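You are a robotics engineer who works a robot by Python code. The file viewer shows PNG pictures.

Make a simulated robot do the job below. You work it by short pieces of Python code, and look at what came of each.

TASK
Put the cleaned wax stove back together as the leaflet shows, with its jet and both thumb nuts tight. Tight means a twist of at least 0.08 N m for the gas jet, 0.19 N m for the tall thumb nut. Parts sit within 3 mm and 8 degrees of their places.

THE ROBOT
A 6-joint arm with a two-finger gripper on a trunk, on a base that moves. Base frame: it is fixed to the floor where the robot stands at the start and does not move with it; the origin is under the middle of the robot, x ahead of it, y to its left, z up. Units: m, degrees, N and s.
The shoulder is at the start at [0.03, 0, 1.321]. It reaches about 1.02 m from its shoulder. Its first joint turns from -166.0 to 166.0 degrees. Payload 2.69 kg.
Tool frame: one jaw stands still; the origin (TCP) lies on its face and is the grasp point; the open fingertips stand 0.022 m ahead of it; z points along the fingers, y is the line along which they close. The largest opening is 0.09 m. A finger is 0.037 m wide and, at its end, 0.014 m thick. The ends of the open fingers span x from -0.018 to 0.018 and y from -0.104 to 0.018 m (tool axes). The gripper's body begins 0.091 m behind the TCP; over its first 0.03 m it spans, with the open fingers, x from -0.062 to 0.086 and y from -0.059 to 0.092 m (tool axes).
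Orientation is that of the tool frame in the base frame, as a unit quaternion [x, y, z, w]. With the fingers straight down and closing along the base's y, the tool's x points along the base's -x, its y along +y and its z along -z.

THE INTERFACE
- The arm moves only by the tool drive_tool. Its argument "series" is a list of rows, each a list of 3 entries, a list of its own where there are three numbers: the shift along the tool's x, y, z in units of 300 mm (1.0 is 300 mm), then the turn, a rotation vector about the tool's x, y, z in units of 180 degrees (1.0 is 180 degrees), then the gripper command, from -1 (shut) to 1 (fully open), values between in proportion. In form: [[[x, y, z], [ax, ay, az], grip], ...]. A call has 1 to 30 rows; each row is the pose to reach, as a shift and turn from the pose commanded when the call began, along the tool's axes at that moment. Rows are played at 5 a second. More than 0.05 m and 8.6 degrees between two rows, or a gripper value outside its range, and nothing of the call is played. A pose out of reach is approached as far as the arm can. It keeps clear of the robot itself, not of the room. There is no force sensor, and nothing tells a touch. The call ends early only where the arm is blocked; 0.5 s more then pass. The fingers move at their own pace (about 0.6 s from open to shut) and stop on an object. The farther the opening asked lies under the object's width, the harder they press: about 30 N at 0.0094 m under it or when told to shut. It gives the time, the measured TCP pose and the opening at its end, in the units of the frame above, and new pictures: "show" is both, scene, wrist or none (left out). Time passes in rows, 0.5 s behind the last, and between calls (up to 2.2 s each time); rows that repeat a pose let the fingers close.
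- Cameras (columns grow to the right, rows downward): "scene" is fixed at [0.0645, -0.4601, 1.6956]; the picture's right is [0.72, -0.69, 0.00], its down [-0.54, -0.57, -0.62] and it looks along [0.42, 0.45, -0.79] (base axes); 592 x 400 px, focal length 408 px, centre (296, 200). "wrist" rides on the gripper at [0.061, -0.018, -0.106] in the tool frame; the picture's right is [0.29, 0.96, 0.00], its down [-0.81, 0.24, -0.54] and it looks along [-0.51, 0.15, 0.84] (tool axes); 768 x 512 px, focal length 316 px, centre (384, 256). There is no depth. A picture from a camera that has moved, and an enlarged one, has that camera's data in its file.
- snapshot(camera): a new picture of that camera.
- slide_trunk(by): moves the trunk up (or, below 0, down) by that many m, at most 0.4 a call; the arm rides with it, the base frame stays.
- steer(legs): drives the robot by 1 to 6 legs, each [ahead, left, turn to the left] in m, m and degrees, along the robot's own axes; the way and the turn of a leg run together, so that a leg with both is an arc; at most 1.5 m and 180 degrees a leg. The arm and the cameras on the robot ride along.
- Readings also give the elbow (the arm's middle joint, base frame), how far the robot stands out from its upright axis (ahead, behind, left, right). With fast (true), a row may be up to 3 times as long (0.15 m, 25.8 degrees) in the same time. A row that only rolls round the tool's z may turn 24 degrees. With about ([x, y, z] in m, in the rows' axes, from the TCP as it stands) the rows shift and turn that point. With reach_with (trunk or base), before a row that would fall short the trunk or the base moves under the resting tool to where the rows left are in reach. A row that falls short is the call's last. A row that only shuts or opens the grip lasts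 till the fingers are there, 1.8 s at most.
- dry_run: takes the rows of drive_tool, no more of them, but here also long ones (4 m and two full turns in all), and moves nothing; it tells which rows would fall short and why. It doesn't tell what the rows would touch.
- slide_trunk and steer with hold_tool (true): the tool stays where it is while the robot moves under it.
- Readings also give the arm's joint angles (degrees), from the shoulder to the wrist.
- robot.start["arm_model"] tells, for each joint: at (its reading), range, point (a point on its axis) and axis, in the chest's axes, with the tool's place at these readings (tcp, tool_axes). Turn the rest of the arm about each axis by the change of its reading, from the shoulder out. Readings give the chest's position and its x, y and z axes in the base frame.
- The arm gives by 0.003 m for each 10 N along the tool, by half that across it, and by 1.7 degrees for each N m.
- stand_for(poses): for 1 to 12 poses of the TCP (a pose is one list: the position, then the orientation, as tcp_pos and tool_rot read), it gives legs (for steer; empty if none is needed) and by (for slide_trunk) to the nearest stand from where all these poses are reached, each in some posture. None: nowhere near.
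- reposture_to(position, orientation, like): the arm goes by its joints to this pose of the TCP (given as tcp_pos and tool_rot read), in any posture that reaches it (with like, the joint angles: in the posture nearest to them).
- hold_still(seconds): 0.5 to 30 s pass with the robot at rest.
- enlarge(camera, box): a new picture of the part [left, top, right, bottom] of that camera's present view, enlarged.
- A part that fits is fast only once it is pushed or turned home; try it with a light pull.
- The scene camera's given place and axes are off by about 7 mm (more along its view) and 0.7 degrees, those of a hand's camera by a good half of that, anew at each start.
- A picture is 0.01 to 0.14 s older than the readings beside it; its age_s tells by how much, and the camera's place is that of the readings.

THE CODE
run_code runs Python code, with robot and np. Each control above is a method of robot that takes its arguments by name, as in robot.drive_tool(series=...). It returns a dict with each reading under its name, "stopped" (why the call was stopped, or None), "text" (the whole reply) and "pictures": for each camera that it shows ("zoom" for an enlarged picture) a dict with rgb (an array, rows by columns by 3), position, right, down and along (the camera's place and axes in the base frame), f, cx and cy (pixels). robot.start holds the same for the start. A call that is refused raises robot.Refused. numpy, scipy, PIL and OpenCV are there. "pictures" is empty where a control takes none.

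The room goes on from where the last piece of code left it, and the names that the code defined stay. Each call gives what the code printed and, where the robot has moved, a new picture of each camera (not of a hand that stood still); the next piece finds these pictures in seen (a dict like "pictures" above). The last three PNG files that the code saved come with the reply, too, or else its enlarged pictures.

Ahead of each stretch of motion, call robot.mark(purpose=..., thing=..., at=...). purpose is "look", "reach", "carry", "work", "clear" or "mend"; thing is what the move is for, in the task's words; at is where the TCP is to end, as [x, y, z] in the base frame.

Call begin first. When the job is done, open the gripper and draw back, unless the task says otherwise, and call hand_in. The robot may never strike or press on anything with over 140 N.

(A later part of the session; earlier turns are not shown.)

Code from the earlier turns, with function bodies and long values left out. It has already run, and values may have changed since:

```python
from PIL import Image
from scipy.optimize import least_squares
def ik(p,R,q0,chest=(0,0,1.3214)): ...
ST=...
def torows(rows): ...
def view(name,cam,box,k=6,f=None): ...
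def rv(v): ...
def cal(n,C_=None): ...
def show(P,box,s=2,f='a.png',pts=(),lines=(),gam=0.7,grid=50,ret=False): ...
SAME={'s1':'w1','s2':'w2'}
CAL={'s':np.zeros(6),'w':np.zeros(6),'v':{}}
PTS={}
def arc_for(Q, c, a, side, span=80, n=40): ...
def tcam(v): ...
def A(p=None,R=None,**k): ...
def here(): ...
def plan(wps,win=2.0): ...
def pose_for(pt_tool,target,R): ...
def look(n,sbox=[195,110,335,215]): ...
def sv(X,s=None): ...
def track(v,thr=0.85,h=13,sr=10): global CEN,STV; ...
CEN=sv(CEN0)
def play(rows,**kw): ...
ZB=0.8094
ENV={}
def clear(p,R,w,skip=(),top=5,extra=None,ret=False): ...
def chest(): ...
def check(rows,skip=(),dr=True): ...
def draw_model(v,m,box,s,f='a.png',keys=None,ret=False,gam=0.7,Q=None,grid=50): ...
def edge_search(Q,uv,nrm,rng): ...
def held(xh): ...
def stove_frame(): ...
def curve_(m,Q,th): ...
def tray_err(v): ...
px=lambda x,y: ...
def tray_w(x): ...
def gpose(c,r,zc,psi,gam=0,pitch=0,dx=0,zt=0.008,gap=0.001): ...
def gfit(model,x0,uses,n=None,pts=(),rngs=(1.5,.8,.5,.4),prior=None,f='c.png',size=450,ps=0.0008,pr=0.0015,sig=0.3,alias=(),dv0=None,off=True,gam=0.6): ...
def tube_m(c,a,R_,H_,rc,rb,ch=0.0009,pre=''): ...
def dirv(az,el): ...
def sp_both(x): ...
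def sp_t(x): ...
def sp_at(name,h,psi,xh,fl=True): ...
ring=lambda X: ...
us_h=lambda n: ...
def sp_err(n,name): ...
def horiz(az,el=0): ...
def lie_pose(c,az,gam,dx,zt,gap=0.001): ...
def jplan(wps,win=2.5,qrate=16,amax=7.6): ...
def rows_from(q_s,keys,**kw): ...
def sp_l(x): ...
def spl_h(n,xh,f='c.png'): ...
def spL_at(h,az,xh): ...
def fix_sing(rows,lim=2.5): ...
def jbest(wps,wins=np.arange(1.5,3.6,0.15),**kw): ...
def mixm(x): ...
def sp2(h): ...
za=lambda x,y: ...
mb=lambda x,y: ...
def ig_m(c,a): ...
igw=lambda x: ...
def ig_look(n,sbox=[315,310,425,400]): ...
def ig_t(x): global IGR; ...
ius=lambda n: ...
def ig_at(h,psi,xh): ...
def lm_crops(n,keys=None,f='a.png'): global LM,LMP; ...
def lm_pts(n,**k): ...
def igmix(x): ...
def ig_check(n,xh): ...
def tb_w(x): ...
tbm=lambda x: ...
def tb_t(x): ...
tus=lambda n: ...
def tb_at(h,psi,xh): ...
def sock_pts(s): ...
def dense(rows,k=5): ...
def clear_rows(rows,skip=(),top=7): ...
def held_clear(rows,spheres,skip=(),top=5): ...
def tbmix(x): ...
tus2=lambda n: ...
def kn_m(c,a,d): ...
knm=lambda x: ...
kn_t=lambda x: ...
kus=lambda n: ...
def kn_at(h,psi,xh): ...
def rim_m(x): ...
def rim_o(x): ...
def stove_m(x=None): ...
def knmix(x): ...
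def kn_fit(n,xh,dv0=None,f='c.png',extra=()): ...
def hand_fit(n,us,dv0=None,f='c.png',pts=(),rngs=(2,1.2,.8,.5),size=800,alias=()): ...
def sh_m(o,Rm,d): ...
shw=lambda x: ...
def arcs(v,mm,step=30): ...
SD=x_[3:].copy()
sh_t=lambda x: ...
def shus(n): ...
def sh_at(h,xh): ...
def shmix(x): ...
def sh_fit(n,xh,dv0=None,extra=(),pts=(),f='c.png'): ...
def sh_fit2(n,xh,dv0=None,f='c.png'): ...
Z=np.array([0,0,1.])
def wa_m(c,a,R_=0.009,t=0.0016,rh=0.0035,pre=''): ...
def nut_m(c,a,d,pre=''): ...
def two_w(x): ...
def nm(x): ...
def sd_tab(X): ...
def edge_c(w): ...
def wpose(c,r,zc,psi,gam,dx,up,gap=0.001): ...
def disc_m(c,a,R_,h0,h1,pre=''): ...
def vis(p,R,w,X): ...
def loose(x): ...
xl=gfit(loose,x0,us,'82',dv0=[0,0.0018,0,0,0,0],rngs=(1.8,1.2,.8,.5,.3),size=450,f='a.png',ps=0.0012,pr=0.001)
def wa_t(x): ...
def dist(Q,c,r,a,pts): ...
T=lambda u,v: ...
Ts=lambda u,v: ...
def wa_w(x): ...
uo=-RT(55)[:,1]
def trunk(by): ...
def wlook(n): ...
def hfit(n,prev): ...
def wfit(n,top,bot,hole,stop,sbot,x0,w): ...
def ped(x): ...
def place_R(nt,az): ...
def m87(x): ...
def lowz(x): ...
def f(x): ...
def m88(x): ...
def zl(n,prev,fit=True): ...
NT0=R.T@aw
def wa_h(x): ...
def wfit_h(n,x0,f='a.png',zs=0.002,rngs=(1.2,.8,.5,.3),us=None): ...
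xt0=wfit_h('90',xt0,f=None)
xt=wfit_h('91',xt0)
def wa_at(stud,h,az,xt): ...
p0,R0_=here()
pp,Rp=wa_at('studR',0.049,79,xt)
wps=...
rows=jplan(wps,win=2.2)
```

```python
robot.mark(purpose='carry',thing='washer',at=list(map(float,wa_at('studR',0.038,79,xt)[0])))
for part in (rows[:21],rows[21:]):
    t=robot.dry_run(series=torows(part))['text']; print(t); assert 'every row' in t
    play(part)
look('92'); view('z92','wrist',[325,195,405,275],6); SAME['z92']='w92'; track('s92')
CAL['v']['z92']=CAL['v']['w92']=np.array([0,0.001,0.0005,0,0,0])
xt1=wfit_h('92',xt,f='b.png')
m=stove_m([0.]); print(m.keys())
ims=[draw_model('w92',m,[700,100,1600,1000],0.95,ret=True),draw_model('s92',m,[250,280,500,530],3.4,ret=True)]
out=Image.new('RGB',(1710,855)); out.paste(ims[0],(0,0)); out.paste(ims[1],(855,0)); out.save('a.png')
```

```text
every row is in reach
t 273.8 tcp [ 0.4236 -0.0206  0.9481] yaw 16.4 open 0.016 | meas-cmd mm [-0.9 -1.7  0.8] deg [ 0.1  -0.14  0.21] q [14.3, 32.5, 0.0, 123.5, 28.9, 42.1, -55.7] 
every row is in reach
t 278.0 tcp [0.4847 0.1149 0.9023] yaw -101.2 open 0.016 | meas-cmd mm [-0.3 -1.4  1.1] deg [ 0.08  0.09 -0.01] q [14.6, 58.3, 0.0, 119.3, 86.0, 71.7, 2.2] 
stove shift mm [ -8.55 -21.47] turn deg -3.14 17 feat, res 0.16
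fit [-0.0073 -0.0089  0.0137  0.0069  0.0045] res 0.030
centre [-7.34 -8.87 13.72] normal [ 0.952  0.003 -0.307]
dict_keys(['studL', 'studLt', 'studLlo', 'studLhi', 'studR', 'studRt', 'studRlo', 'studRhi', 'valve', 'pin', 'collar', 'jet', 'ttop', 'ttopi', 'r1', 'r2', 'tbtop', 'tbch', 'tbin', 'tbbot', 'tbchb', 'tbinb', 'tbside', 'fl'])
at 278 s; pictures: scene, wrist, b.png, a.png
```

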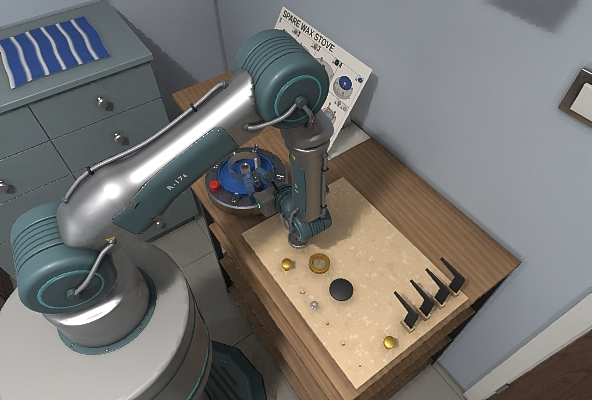

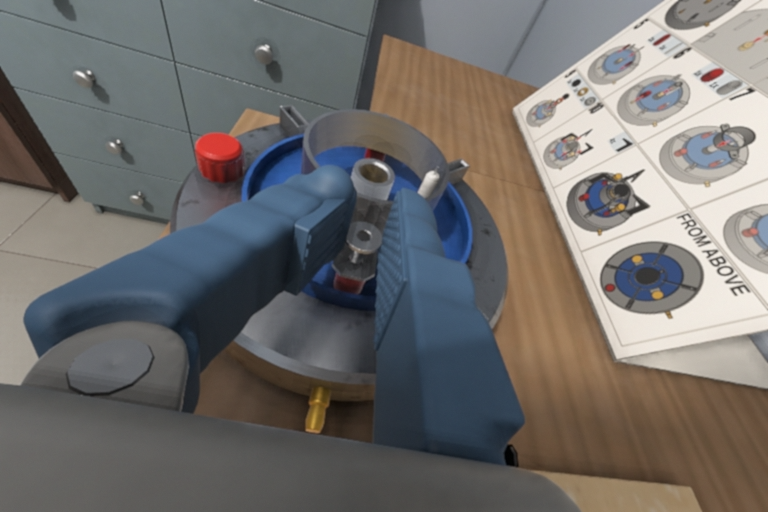

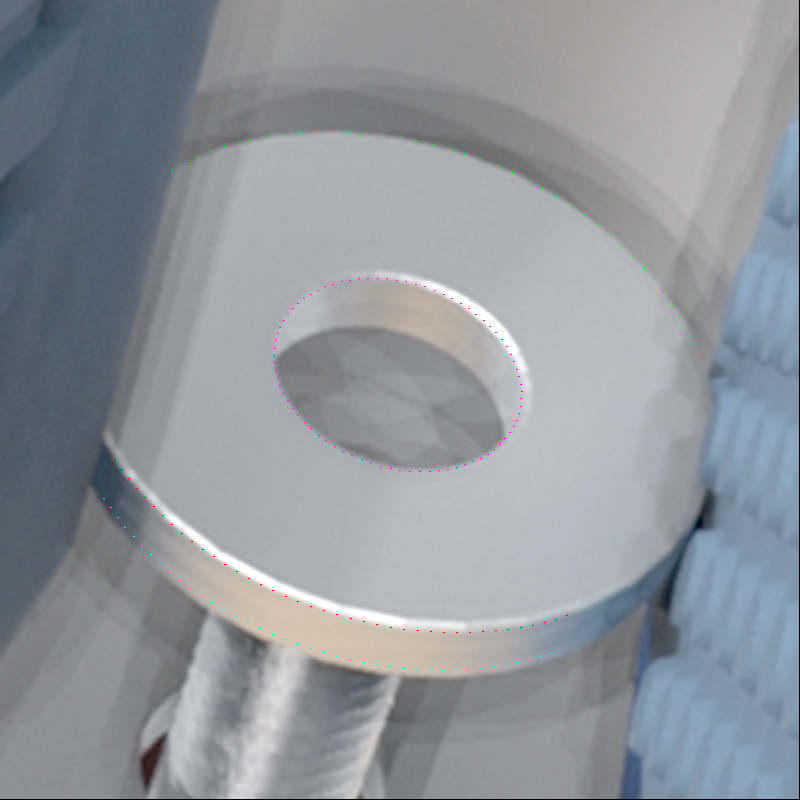

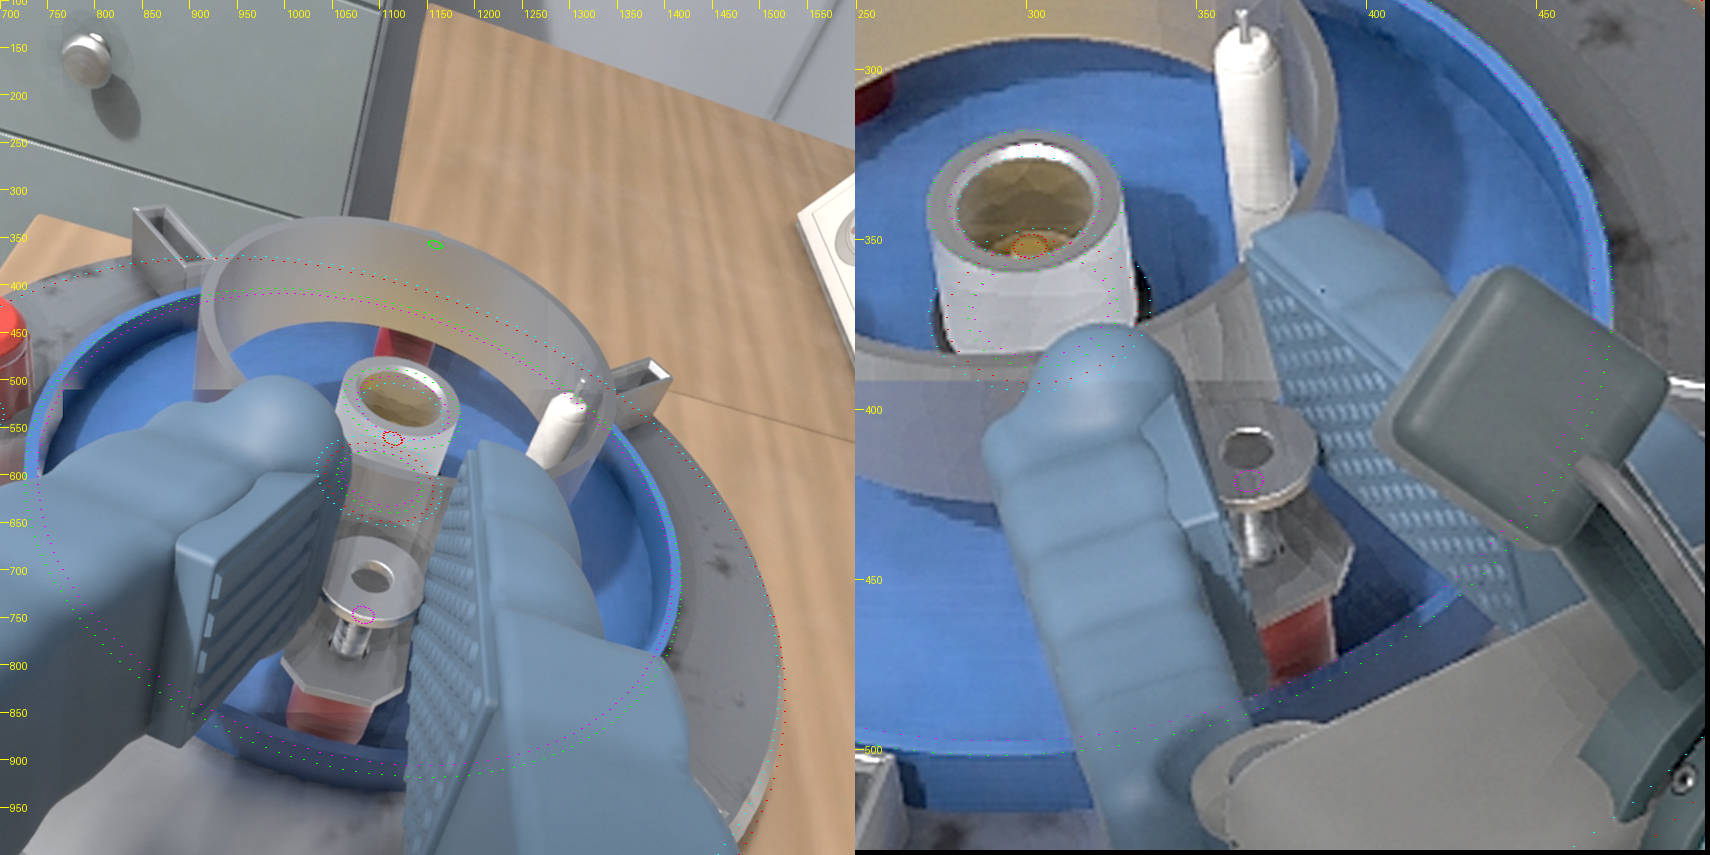

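```python
def wmix(x):
    m=stove_m([0.]); m.update({'h'+k:v for k,v in wa_h(x).items()}); return m
arcs('w92',stove_m([0.])['ttop']); arcs('w92',stove_m([0.])['r1']); arcs('t:s92',wa_h(xt1)['top'])
us=[('t:z92','htop',(120,240)),('t:z92','hin','all'),('t:z92','hbot',(-45,45)),('t:s92','hin','all'),('t:s92','hbot',(0,70)),('t:s92','htop',(100,200)),
    ('w92','tbtop',(100,260)),('w92','ttop',(70,110)),('w92','ttop',(-150,-110)),('w92','r1',(50,110)),('z92','studRlo','both')]
m=stove_m([0.]); print(m['studRlo'],m['studRhi'],m['studR'])
```

```text
-180 [1158.  433.]; -150 [1014.  404.]; -120 [872. 422.]; -90 [762. 497.]; -60 [727. 628.]; -30 [814. 784.]; 0 [1010.  897.]; 30 [1227.  911.]; 60 [1372.  835.]; 90 [1416.  717.]; 120 [1378.  598.]; 150 [1285.  500.]
-180 [1161.  409.]; -150 [974. 370.]; -120 [778. 391.]; -90 [607. 491.]; -60 [528. 685.]; -30 [635. 936.]; 0 [ 939. 1115.]; 30 [1274. 1114.]; 60 [1474.  972.]; 90 [1518.  789.]; 120 [1453.  623.]; 150 [1326.  495.]
-180 [360. 392.]; -150 [351. 395.]; -120 [344. 402.]; -90 [342. 409.]; -60 [346. 417.]; -30 [354. 421.]; 0 [364. 422.]; 30 [374. 419.]; 60 [381. 412.]; 90 [382. 405.]; 120 [379. 397.]; 150 [371. 393.]
(None, array([0.4792, 0.1281, 0.8462]), array([0.4792, 0.1281, 0.8622]), 0.003) (None, array([0.4792, 0.1281, 0.8702]), array([0.4792, 0.1281, 0.8802]), 0.003) (None, array([0.4792, 0.1281, 0.8462]), array([0.4792, 0.1281, 0.8792]), 0.003)
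at 278 s; pictures: none, as the robot has not moved
```

```python
def wmix(x):
    m=stove_m([0.]); m.update({'h'+k:v for k,v in wa_h(x).items()})
    for s in ('studR','studL'):
        c=sv(PTS[s]); m[s+'x']=(None,np.r_[c[:2],CEN[2]+0.0275],np.r_[c[:2],CEN[2]+0.0335],0.0029)
    return m
us=[('t:z92','htop',(120,240)),('t:z92','hin','all'),('t:z92','hbot',(-45,45)),('t:s92','hin','all'),('t:s92','hbot',(0,70)),('t:s92','htop',(100,200)),
    ('w92','tbtop',(100,260)),('w92','ttop',(70,110)),('w92','ttop',(-125,-80)),('w92','r1',(60,110)),('z92','studRx','both')]
xt2=gfit(wmix,xt1,us,'92',dv0=[0,0.001,-0.0005,0,0,0],alias=['z92'],rngs=(2,1.4,.8,.5,.3),f='a.png',size=450,ps=0.0012,pr=0.001)
p,R=cal('w92')['tool']; print('washer - stud top',((p+R@xt2[:3]-sv(PTS['studR']))*1000).round(2),(R@wa_h(xt2)['top'][2]).round(3))
```

```text
fit [-0.0081 -0.0088  0.015   0.0391 -0.006 ] res 0.050 dv [-1.16 -2.48  1.06] [0.02 0.09 0.03]
OFF [-1.1  -3.92  2.01] [0.09 0.14 0.01]
washer - stud top [-1.67 -2.61  8.58] [-0.01 -0.02  1.  ]
at 278 s; pictures: a.png
```

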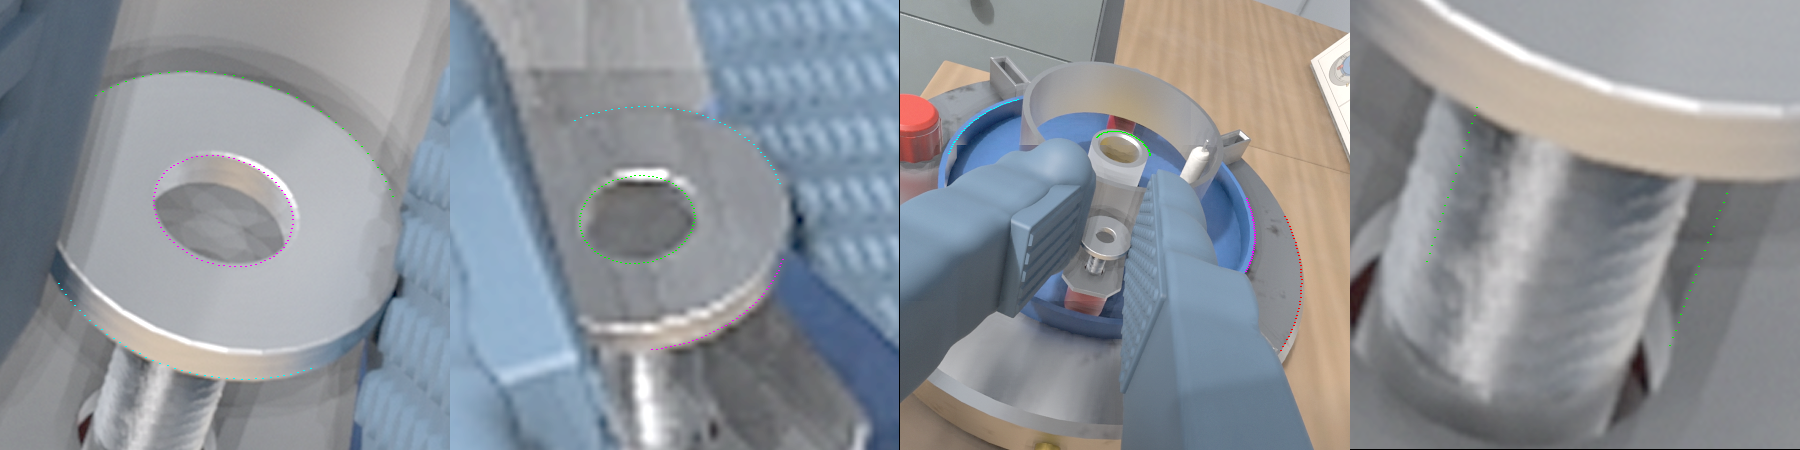

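```python
def top_m(x):
    """shield, tray, tube: offsets from their nominal places"""
    mid,syaw,_=stove_frame(); m={}
    sh=sh_m(np.r_[mid[:2]+x[:2],CEN[2]+0.0242+x[7]],rv([0,0,syaw+x[2]]),SD); m.update({'sh'+k:v for k,v in sh.items()})
    s=stove_m([0.]); m.update(s)
    for k in ('ttop','ttopi'): m[k]=(s[k][0]+np.r_[x[3:5],0],)+tuple(s[k][1:])
    for k in ('tbtop','tbch','tbin'): m[k]=(s[k][0]+np.r_[x[5:7],0],)+tuple(s[k][1:])
    for n_ in ('studR','studL'):
        c=sv(PTS[n_]); m[n_+'x']=(None,np.r_[c[:2],CEN[2]+0.0275],np.r_[c[:2],CEN[2]+0.0335],0.0029)
    return m
v='s82a'
us=[(v,'shtop',(110,250)),(v,'shtopi',(-60,60)),(v,'shtop',(-60,60)),(v,'shbot',(-70,20)),(v,'sheRp','L'),(v,'sheRm','L'),(v,'shendR','L'),(v,'ttop',(60,130)),(v,'ttop',(-130,-70)),(v,'ttopi',(-50,50)),(v,'tbtop',(100,260)),(v,'tbch',(-80,80)),(v,'studRhi','both')]
XTOP=gfit(top_m,np.zeros(8),us,rngs=(1.0,.7,.5,.3),f='a.png',size=1100,prior=lambda x:x[7]/0.0002)
```

```text
fit [-0.0001  0.0004  0.0016 -0.0001  0.0002 -0.0001  0.0002  0.    ] res 0.028
at 278 s; pictures: a.png
```

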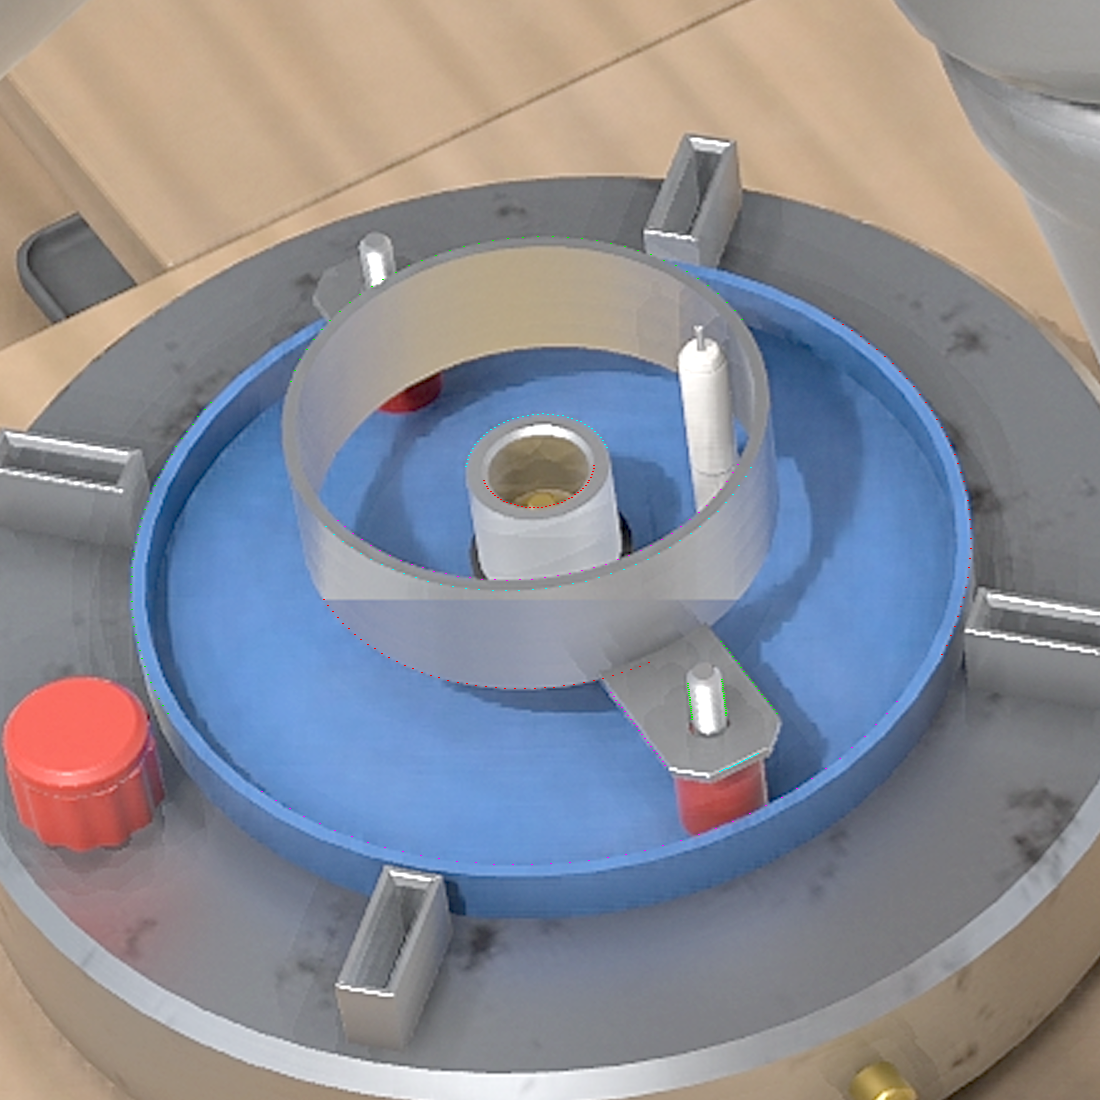

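```python
def wmix(x):
    m=top_m(XTOP); m.update({'h'+k:v for k,v in wa_h(x).items()}); return m
view('y92','wrist',[320,215,400,295],6); SAME['y92']='w92'
Q=cal('z92'); 
pts=[]
us=[('t:z92','htop',(120,240)),('t:z92','hin','all'),('t:z92','hbot',(-45,45)),('t:s92','hin','all'),('t:s92','hbot',(0,70)),('t:s92','htop',(100,200)),
    ('w92','tbtop',(100,260)),('w92','shtop',(130,280)),('w92','ttop',(70,110)),('w92','ttop',(-125,-80)),('w92','r1',(60,110)),('w92','r1',(-75,-62)),('w92','r1',(-12,12)),('w92','ttop',(-8,18)),('y92','studRx','both'),('y92','shendR','L'),('y92','shhR',(-100,100))]
xt2=gfit(wmix,xt1,us,'92',dv0=[-0.0004,-0.001,0.0,0,0,0],alias=['z92','y92'],rngs=(1.6,1.2,.8,.5,.3),f='a.png',size=480,ps=0.0015,pr=0.002)
p,R=cal('w92')['tool']; print('washer - stud top',((p+R@xt2[:3]-sv(PTS['studR']))*1000).round(2),(R@wa_h(xt2)['top'][2]).round(3))
draw_model('w92',top_m(XTOP),[450,250,1600,1200],1.3,f='b.png',keys=['r1','r2','ttop','shtop','tbtop','shhR','shbot'])
```

```text
fit [-0.0087 -0.0087  0.0161  0.0493 -0.0079] res 0.052 dv [ 0.05 -1.22 -0.9 ] [-0.02 -0.03 -0.06]
OFF [ 0.12 -2.65  0.05] [ 0.05  0.03 -0.08]
washer - stud top [-0.14 -0.48  5.62] [-0.016 -0.029  0.999]
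at 278 s; pictures: a.png, b.png
```

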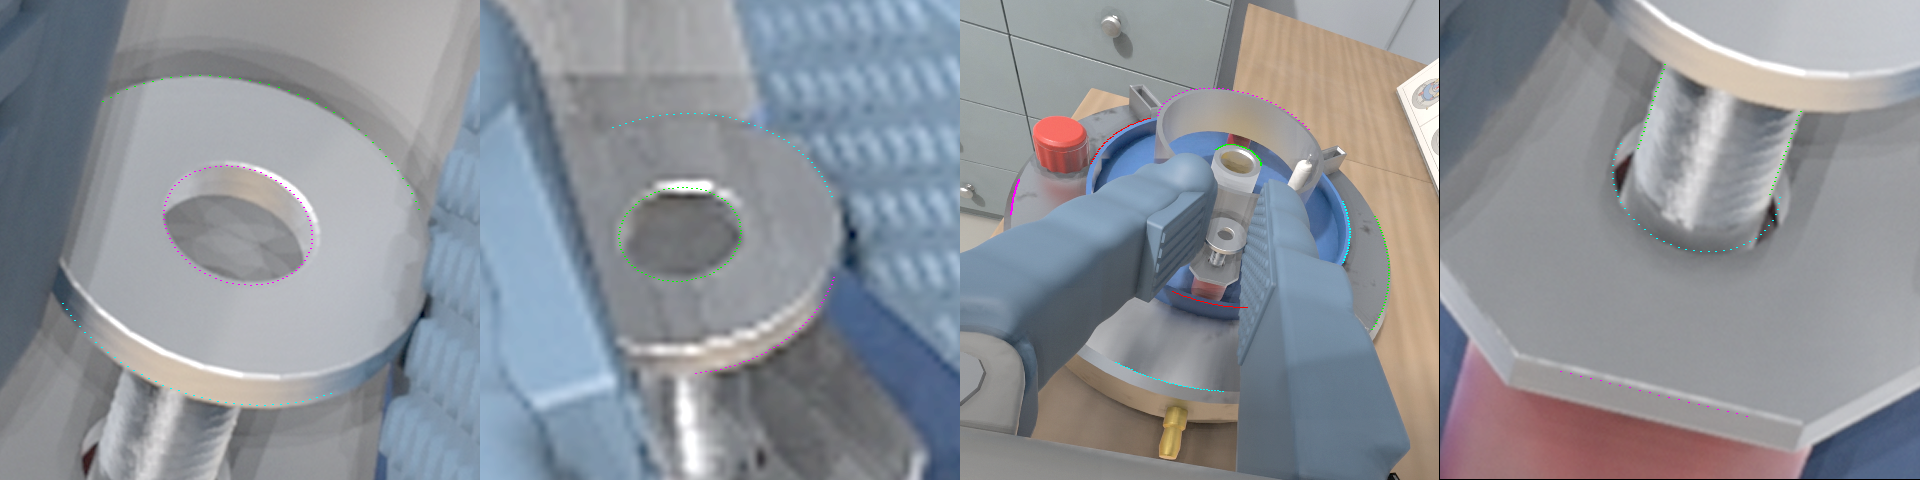

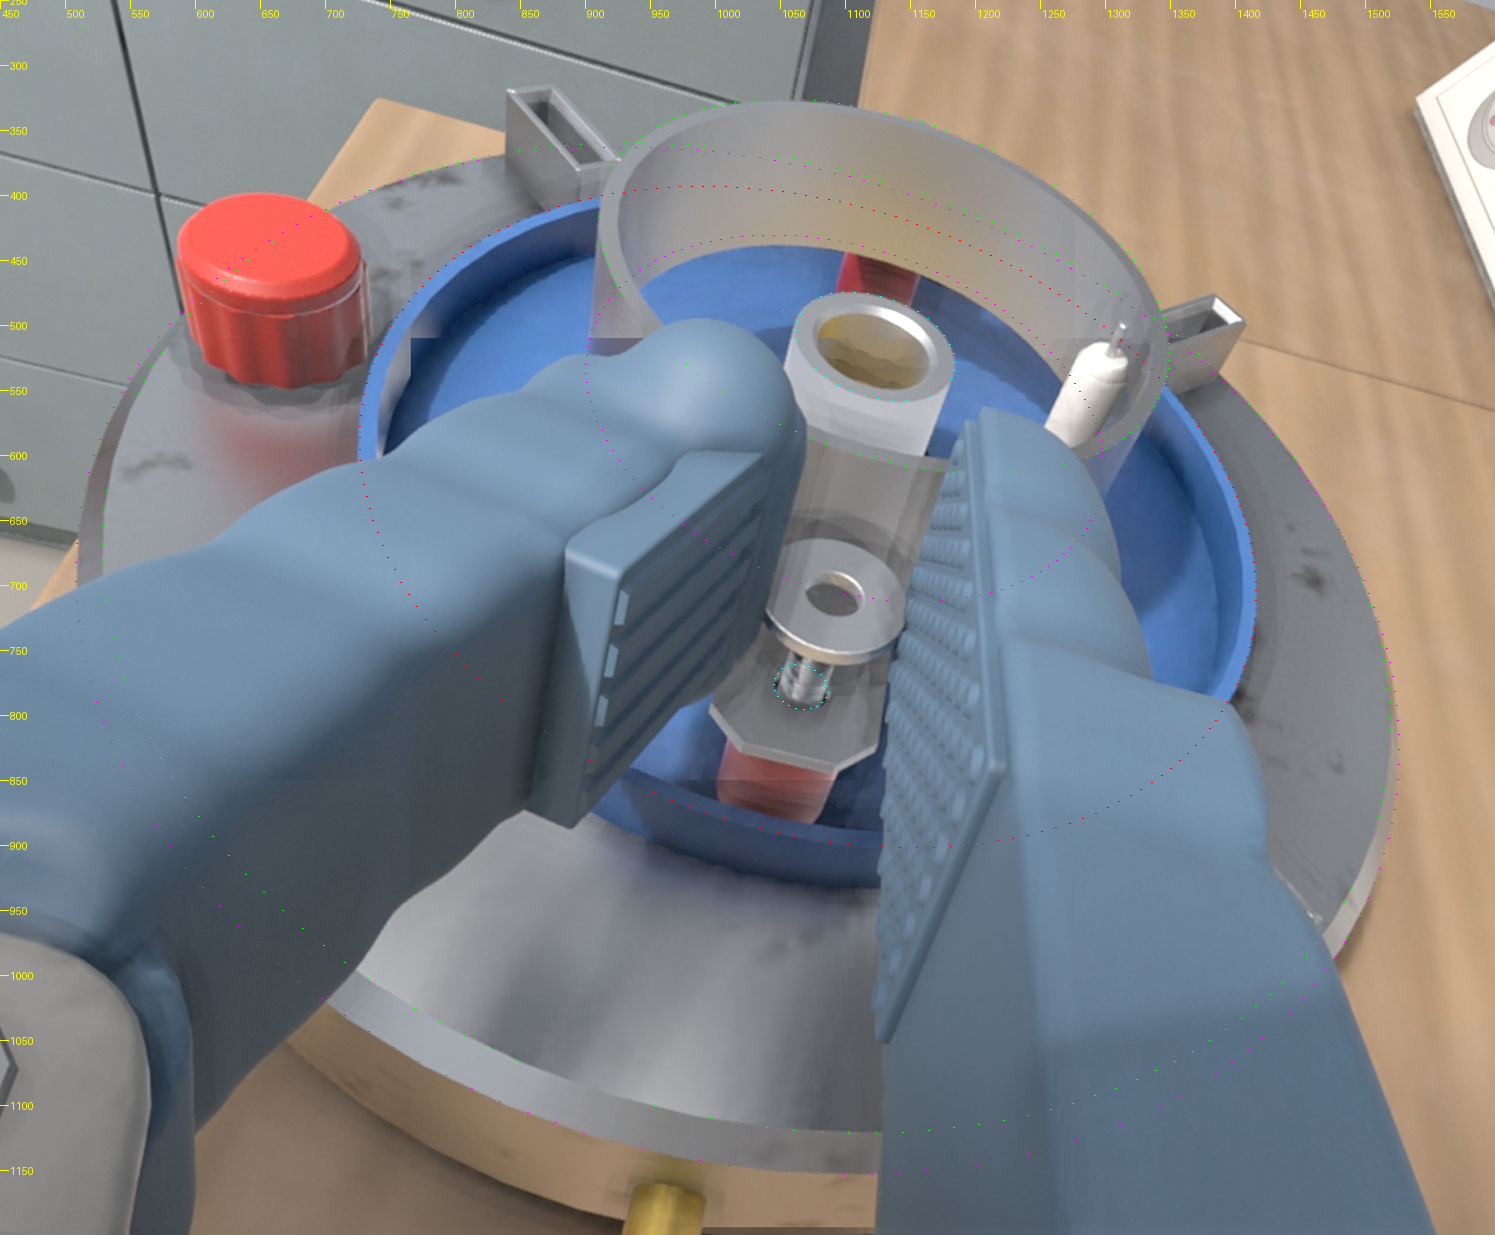

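```python
def mfit(model,x0,uses,groups,rngs=(1.0,.7,.5,.3),prior=None,ps=0.0012,pr=0.001,sig=0.3,f='c.png',size=400):
    """like gfit, but each group of wrist views gets its own pose error"""
    k=len(x0); y=np.r_[x0,np.concatenate([np.array(CAL['v'].get(g[0],np.zeros(6)),float) for g in groups])]
    names=list(dict.fromkeys(u[0] for u in uses)); cam=lambda vv:tcam(vv[2:]) if vv.startswith('t:') else cal(vv)
    def st(y):
        for i,g in enumerate(groups):
            for a in g: CAL['v'][a]=y[k+6*i:k+6*i+6].copy()
        return {a:cam(a) for a in names},model(y[:k])
    for rg in rngs:
        Cq,m=st(y); data=[]
        for vv,nm,side in uses:
            Q=Cq[vv]; mm=m[nm]
            if mm[0] is None: t=1+np.linspace(0.02,0.98,20); th={'L':-t,'R':t}.get(side,np.r_[t,-t]); c_=np.array(mm[1])
            else: th=arc_for(Q,mm[0],mm[2],side); c_=np.array(mm[0])
            uv=curve_(mm,Q,th); H_,W_=Q['rgb'].shape[:2]; ok=(uv[:,0]>6)&(uv[:,1]>6)&(uv[:,0]<W_-6)&(uv[:,1]<H_-6)
            if ok.sum()<4: continue
            th=th[ok]; uv=uv[ok]; tg=curve_(mm,Q,th+1e-3)-uv; tg/=np.linalg.norm(tg,axis=1)[:,None]; nr=np.stack([tg[:,1],-tg[:,0]],1)
            sc=Q['f']/((c_-Q['position'])@Q['along'])/1000
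            e,g=edge_search(Q,uv,nr,max(rg*sc,1.5)); data.append((vv,nm,th,e,nr,np.clip(g/np.percentile(g,60),0,1),sc))
        def res(y,raw=False):
            Cq,m=st(y); r=np.concatenate([((curve_(m[nm],Cq[vv],th)-e)*nr).sum(1)*w/sc for vv,nm,th,e,nr,w,sc in data])
            if raw: return r
            c=max(0.12,rg*0.3); out=[np.sign(r)*c*np.sqrt(np.log1p((r/c)**2))/sig,y[k:]/np.tile(np.r_[[ps]*3,[pr]*3],len(groups))]
            if prior: out.append(np.atleast_1d(prior(y[:k])))
            return np.concatenate(out)
        s=least_squares(res,y,x_scale=0.001); y=s.x
    r=res(y,True); Cq,m=st(y); print('fit',(y[:k]*1000).round(2),'res %.3f'%np.median(np.abs(r)))
    for i,g in enumerate(groups): print(g[0],(y[k+6*i:k+6*i+3]*1000).round(2),np.degrees(y[k+6*i+3:k+6*i+6]).round(2))
    if f:
        ims=[]
        for vv in dict.fromkeys(d[0] for d in data):
            ls=[curve_(m[nm],Cq[vv],th) for v2,nm,th,e,nr,w,sc in data if v2==vv]; A_=np.vstack(ls); c_=(A_.min(0)+A_.max(0))/2; h=(A_.max(0)-A_.min(0)).max()/2*1.1+10
            ims.append(show(Cq[vv],[c_[0]-h,c_[1]-h,c_[0]+h,c_[1]+h],size/(2*h),lines=ls,grid=0,ret=True,gam=0.6))
        nc=min(len(ims),3); out=Image.new('RGB',(size*nc,size*((len(ims)+nc-1)//nc))); [out.paste(im,(i%nc*size,i//nc*size)) for i,im in enumerate(ims)]; out.save(f)
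    return y[:k]
def loose2(x):
    m=loose(x[:16]); c=np.r_[x[16:18],0.]
    m['crin']=(c+[0,0,x[19]],x[18],Z); m['crinb']=(c+[0,0,x[20]],x[18],Z); return m
x0=np.r_[xl,0.4513,-0.1351,0.0173,ZB+0.0135,ZB]
m=loose2(x0)
ims=[draw_model('w87',m,[400,0,1000,600],1.2,ret=True,keys=['crin','crinb']),draw_model('m5',m,[180,200,350,370],4.2,ret=True,keys=['crin','crinb'])]
out=Image.new('RGB',(1440,720)); out.paste(ims[0],(0,0)); out.paste(ims[1],(720,0)); out.save('a.png')
arcs('w87',m['crin']); arcs('w87',m['capt']); arcs('w88',m['capt']); arcs('w88',m['btop'])
```

```text
-180 [546. 261.]; -150 [606. 327.]; -120 [680. 360.]; -90 [749. 356.]; -60 [801. 317.]; -30 [822. 248.]; 0 [806. 166.]; 30 [751.  89.]; 60 [669.  42.]; 90 [586.  44.]; 120 [530.  95.]; 150 [516. 177.]
-180 [1541.  123.]; -150 [1543.  -11.]; -120 [1486. -128.]; -90 [1378. -182.]; -60 [1256. -146.]; -30 [1164.  -36.]; 0 [1130.  106.]; 30 [1155.  232.]; 60 [1223.  315.]; 90 [1314.  344.]; 120 [1408.  318.]; 150 [1490.  240.]
-180 [1588.   76.]; -150 [1585.  -89.]; -120 [1508. -229.]; -90 [1372. -284.]; -60 [1223. -225.]; -30 [1121.  -77.]; 0 [1093.   97.]; 30 [1134.  243.]; 60 [1220.  333.]; 90 [1328.  357.]; 120 [1438.  318.]; 150 [1532.  221.]
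-180 [1385.  720.]; -150 [1407.  700.]; -120 [1417.  675.]; -90 [1412.  650.]; -60 [1393.  634.]; -30 [1365.  630.]; 0 [1335.  641.]; 30 [1313.  662.]; 60 [1305.  689.]; 90 [1312.  712.]; 120 [1331.  727.]; 150 [1358.  729.]
at 278 s; pictures: a.png
```

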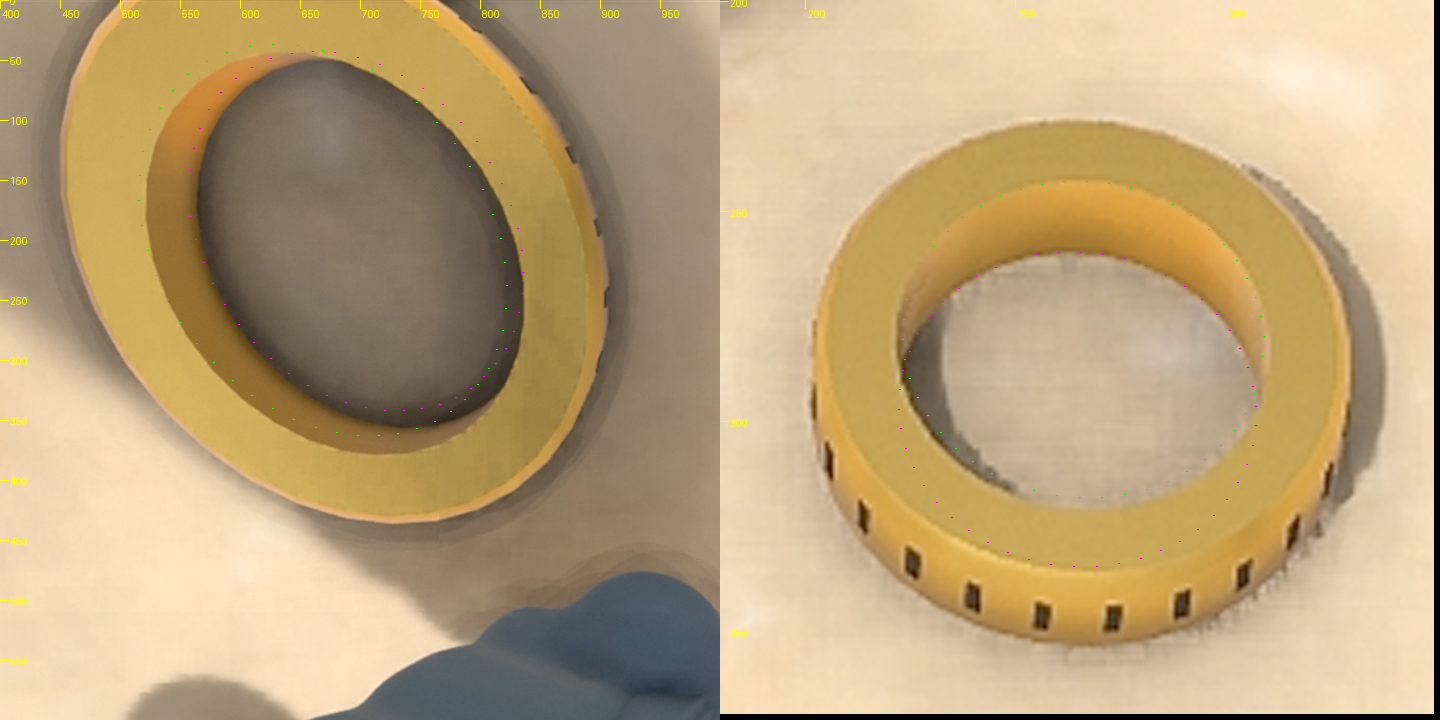

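```python
x0[16:19]=[0.4508,-0.1356,0.0178]
us=[('m4','atop','far'),('m4','abot',(-40,40)),('m4','btop','far'),('m4','bbot',(-40,40)),('m5','bowlt',(90,270)),('m5','bowlb',(-60,60)),('m5','capt',(100,260)),('m5','capb',(-70,70)),('m5','crin','all'),('m5','crinb',(120,240))]
for n in ('82','83','86'):
    w='w'+n; us+=[(w,'btop',(70,290)),(w,'bowlt',(90,270)),(w,'bowlb',(-60,60)),(w,'capt',(150,260)),(w,'capb',(-70,70))]
us+=[('w82','atop',(70,290)),('w83','atop',(70,290))]
for n in ('87','88'):
    w='w'+n; us+=[(w,'btop',(150,290)),(w,'bbot',(-50,0)),(w,'capt',(110,200)),(w,'capb',(-20,40)),(w,'bowlb',(-20,25)),(w,'crin','all'),(w,'crinb',(110,250))]
xl2=mfit(loose2,x0,us,[['w82'],['w83'],['w86','z86'],['w87','z87'],['w88','z88']],rngs=(1.2,.8,.5,.3),f='a.png',size=520,ps=0.0015)
print('washer mid above board %.2f R %.2f'%((xl2[4]-xl2[20])*1e3,xl2[5]*1e3))
```

```text
fit [ 371.59 -158.88  364.96 -203.36  819.58    8.87  463.29  -51.93   28.78    7.96   18.07  437.86 -219.42   27.49    4.76   10.64  450.62 -135.63   17.86
  823.46  809.56] res 0.030
w82 [0.57 1.16 0.94] [-0.04 -0.    0.06]
w83 [0.72 0.86 0.17] [ 0.01 -0.   -0.04]
w86 [ 0.61  1.21 -0.02] [ 0.01  0.01 -0.  ]
w87 [1.36 0.92 1.19] [ 0.   -0.02  0.01]
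w88 [0.42 0.64 1.02] [-0.02  0.01 -0.04]
washer mid above board 10.02 R 8.87
at 278 s; pictures: a.png
```

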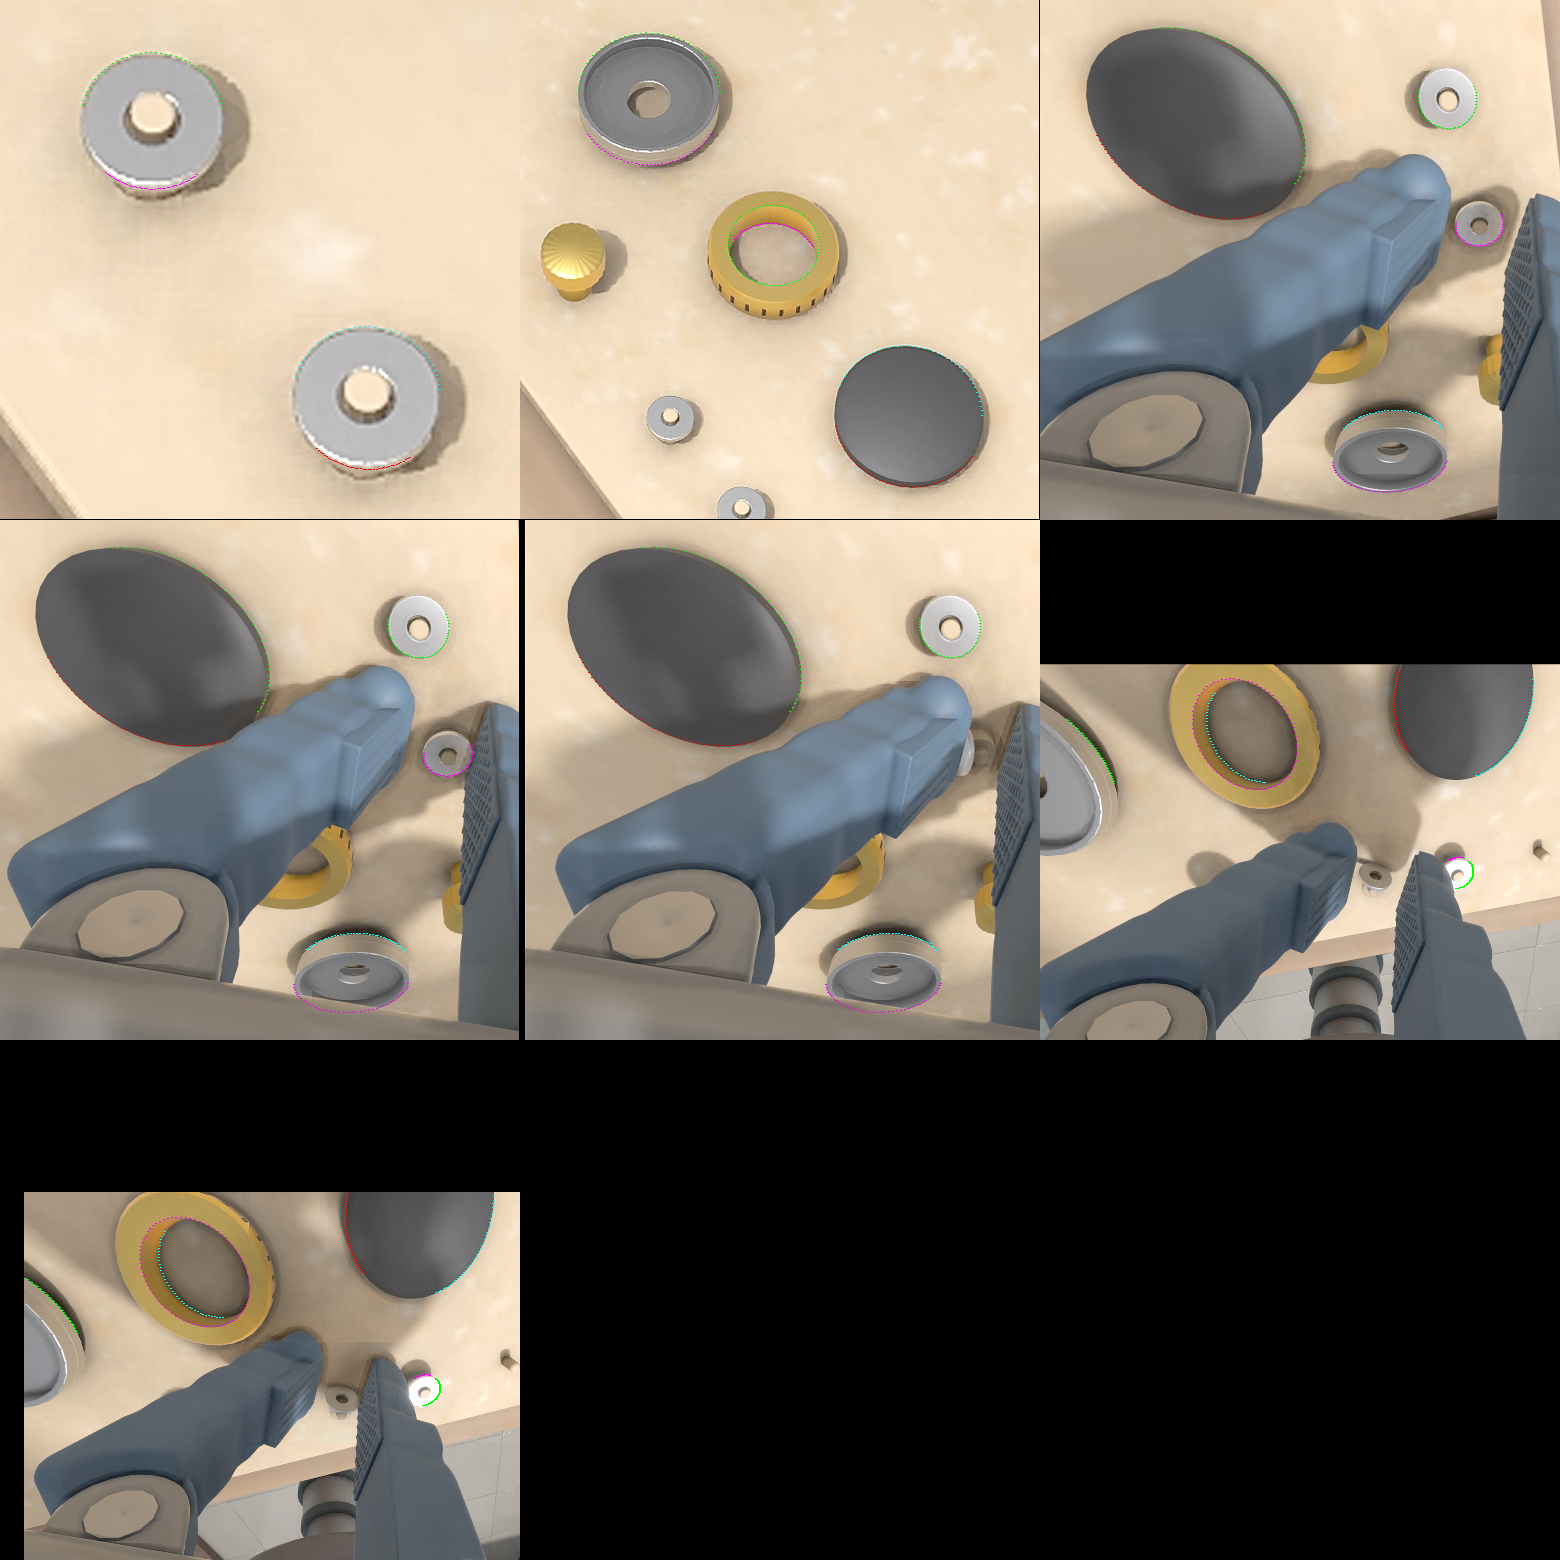

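```python
WR=0.00887
def wa_h(x): return wa_m(x[:3],rv([0,x[3],x[4]])@NT0,WR,0.0016,0.0034)
xt=np.array([-0.00808,-0.00878,0.0150,0.02,0.0])
p,R=here(); c=p+R@xt[:3]; tgt=sv(PTS['studR'])+[0,0,0.0018]; print((tgt-c)*1000)
rows=plan([A(p+(tgt-c),R,v=0.003)],win=1.0); check(rows,dr=False); play(rows)
def look2(n):
    look(n); view('z'+n,'wrist',[325,195,405,295],6); SAME['z'+n]='w'+n
look2('93'); track('s93')
def wstud(n,prev,xt):
    w='w'+n; z='z'+n; s='t:s'+n
    us=[('t:'+z,'htop',(120,240)),('t:'+z,'hbot',(-45,45)),(s,'hbot',(0,70)),(s,'htop',(100,200)),
        (w,'tbtop',(100,260)),(w,'shtop',(130,280)),(w,'ttop',(70,110)),(w,'ttop',(-125,-80)),(w,'r1',(60,110)),(w,'r1',(-75,-62)),(w,'r1',(-12,12)),(w,'ttop',(-8,18)),(z,'shendR','L')]
    x=gfit(wmix,xt,us,n,dv0=CAL['v']['w'+prev],alias=[z],rngs=(1.6,1.2,.8,.5,.3),f=None,ps=0.0015,pr=0.002,prior=lambda x:(x[2]-0.015)/0.0002)
    p,R=cal(w)['tool']; print('washer - stud top',((p+R@x[:3]-sv(PTS['studR']))*1000).round(2),(R@wa_h(x)['top'][2]).round(3)); clear(p,R,0.016,top=4)
    ims=[show(z,[0,0,480,600],1.5,ret=True,grid=0),show('s'+n,[310,350,430,500],6,ret=True,grid=0)]
    out=Image.new('RGB',(1440,900)); out.paste(ims[0],(0,0)); out.paste(ims[1],(720,0)); out.save('a.png'); return x
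xt3=wstud('93','92',xt)
```

```text
[ 0.4113  1.2954 -4.7895]
3 rows; q min [ 14.  58.   0. 119.  86.  71.   2.] max [ 14.  59.   0. 119.  86.  72.   3.] end [ 14.  59.   0. 119.  86.  71.   2.] max step [0. 0. 0. 0. 0. 0. 0.] err 0.0
path: studR/edge 4.5 @3.0  tabs/fixed 4.5 @3.0  spR/fixed 7.1 @3.0  ring/fixed 9.3 @3.0  trayw/tip 18.2 @3.0  trayf/tip 28.2 @3.0  stove/tip 30.2 @3.0
t 278.9 tcp [0.4847 0.116  0.8976] yaw -101.2 open 0.016 | meas-cmd mm [-0.7 -1.6  1.2] deg [ 0.08  0.09 -0.01] q [14.3, 59.0, 0.0, 119.1, 86.5, 71.6, 1.8] 
stove shift mm [ -8.53 -21.48] turn deg -3.16 17 feat, res 0.17
fit [-0.0082 -0.0089  0.0151  0.026  -0.0097] res 0.036 dv [ 0.26 -0.81 -0.84] [-0.03 -0.06 -0.08]
OFF [-0.55 -1.38  0.12] [ 0.01  0.03 -0.13]
washer - stud top [-0.73  1.32  1.76] [-0.013 -0.005  1.   ]
studR/fixed 4.4  tabs/fixed 4.5  spR/fixed 7.0  ring/fixed 8.2
at 279 s; pictures: scene, wrist, a.png
```

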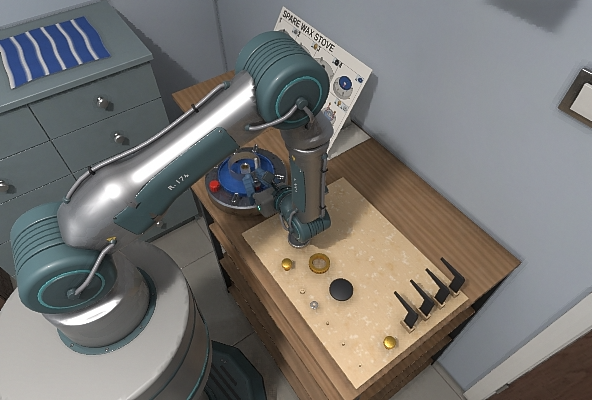

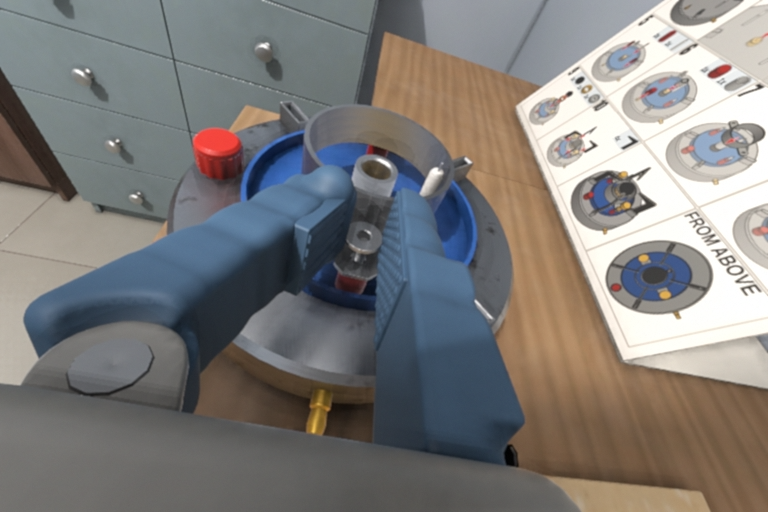

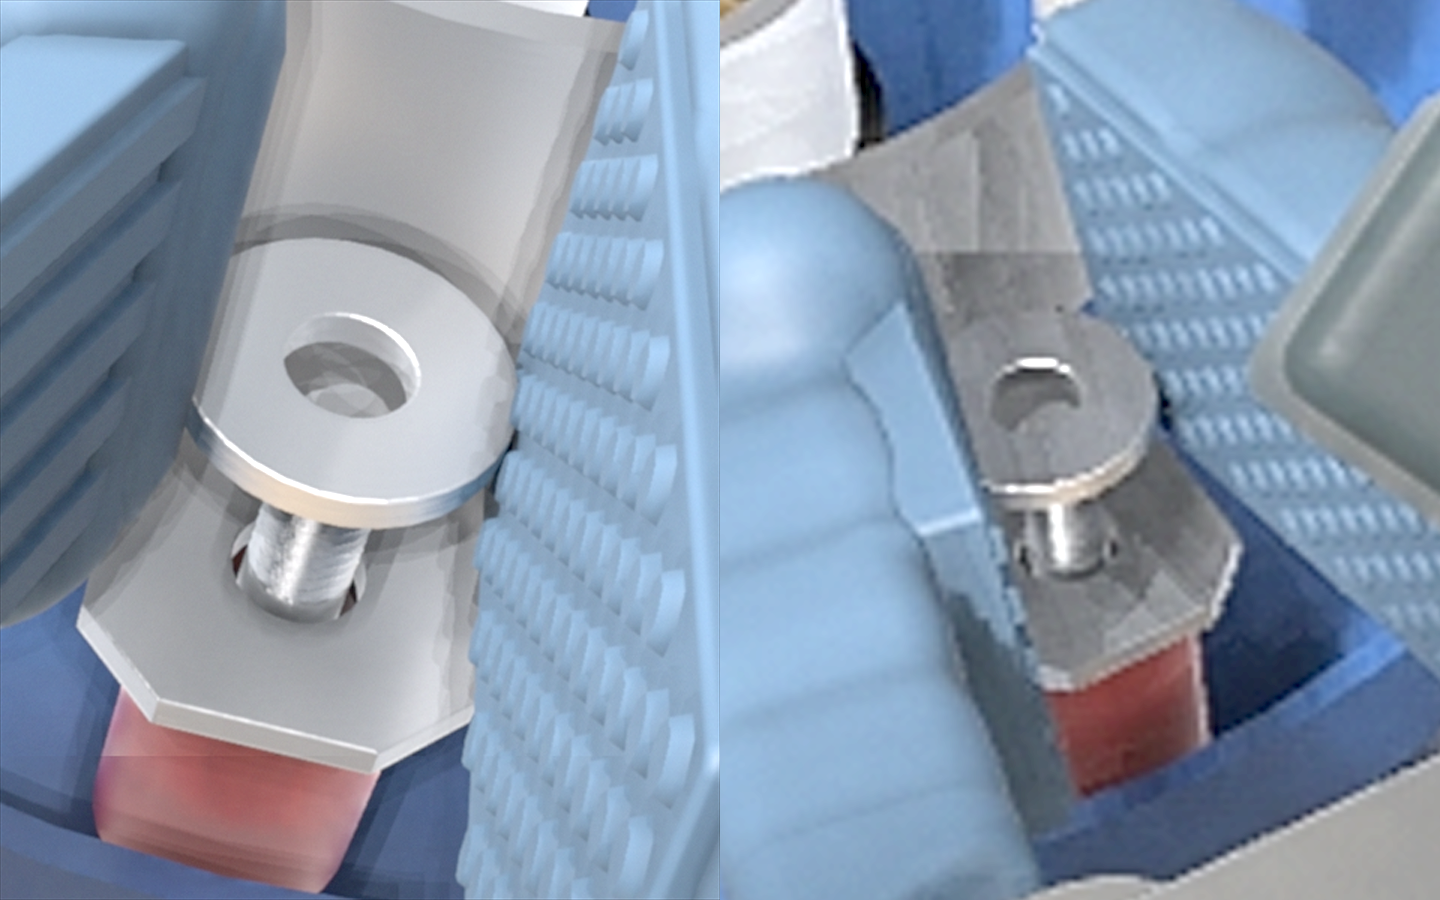

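```python
xt=xt3
rows=plan([dict(p=ST['p']+[0.0007,-0.0011,-0.0016],v=0.002)],win=0.8); play(rows)
look2('94'); track('s94'); xt4=wstud('94','93',xt)
```

```text
t 279.6 tcp [0.4849 0.1161 0.8963] yaw -101.2 open 0.016 | meas-cmd mm [-1.2 -0.4  1.5] deg [ 0.08  0.09 -0.01] q [14.4, 59.3, 0.0, 118.8, 86.3, 71.6, 1.8] 
stove shift mm [ -8.51 -21.46] turn deg -3.16 17 feat, res 0.18
fit [-0.0079 -0.0082  0.015  -0.0247  0.1005] res 0.042 dv [ 0.26 -2.13 -1.71] [ 0.01 -0.   -0.02]
OFF [-0.26 -1.81 -0.25] [ 0.03  0.06 -0.08]
washer - stud top [ 0.92 -0.32  0.09] [0.1   0.022 0.995]
tabs/fixed 2.6  spR/fixed 5.4  studR/edge 5.5  ring/fixed 9.0
at 280 s; pictures: scene, wrist, a.png
```

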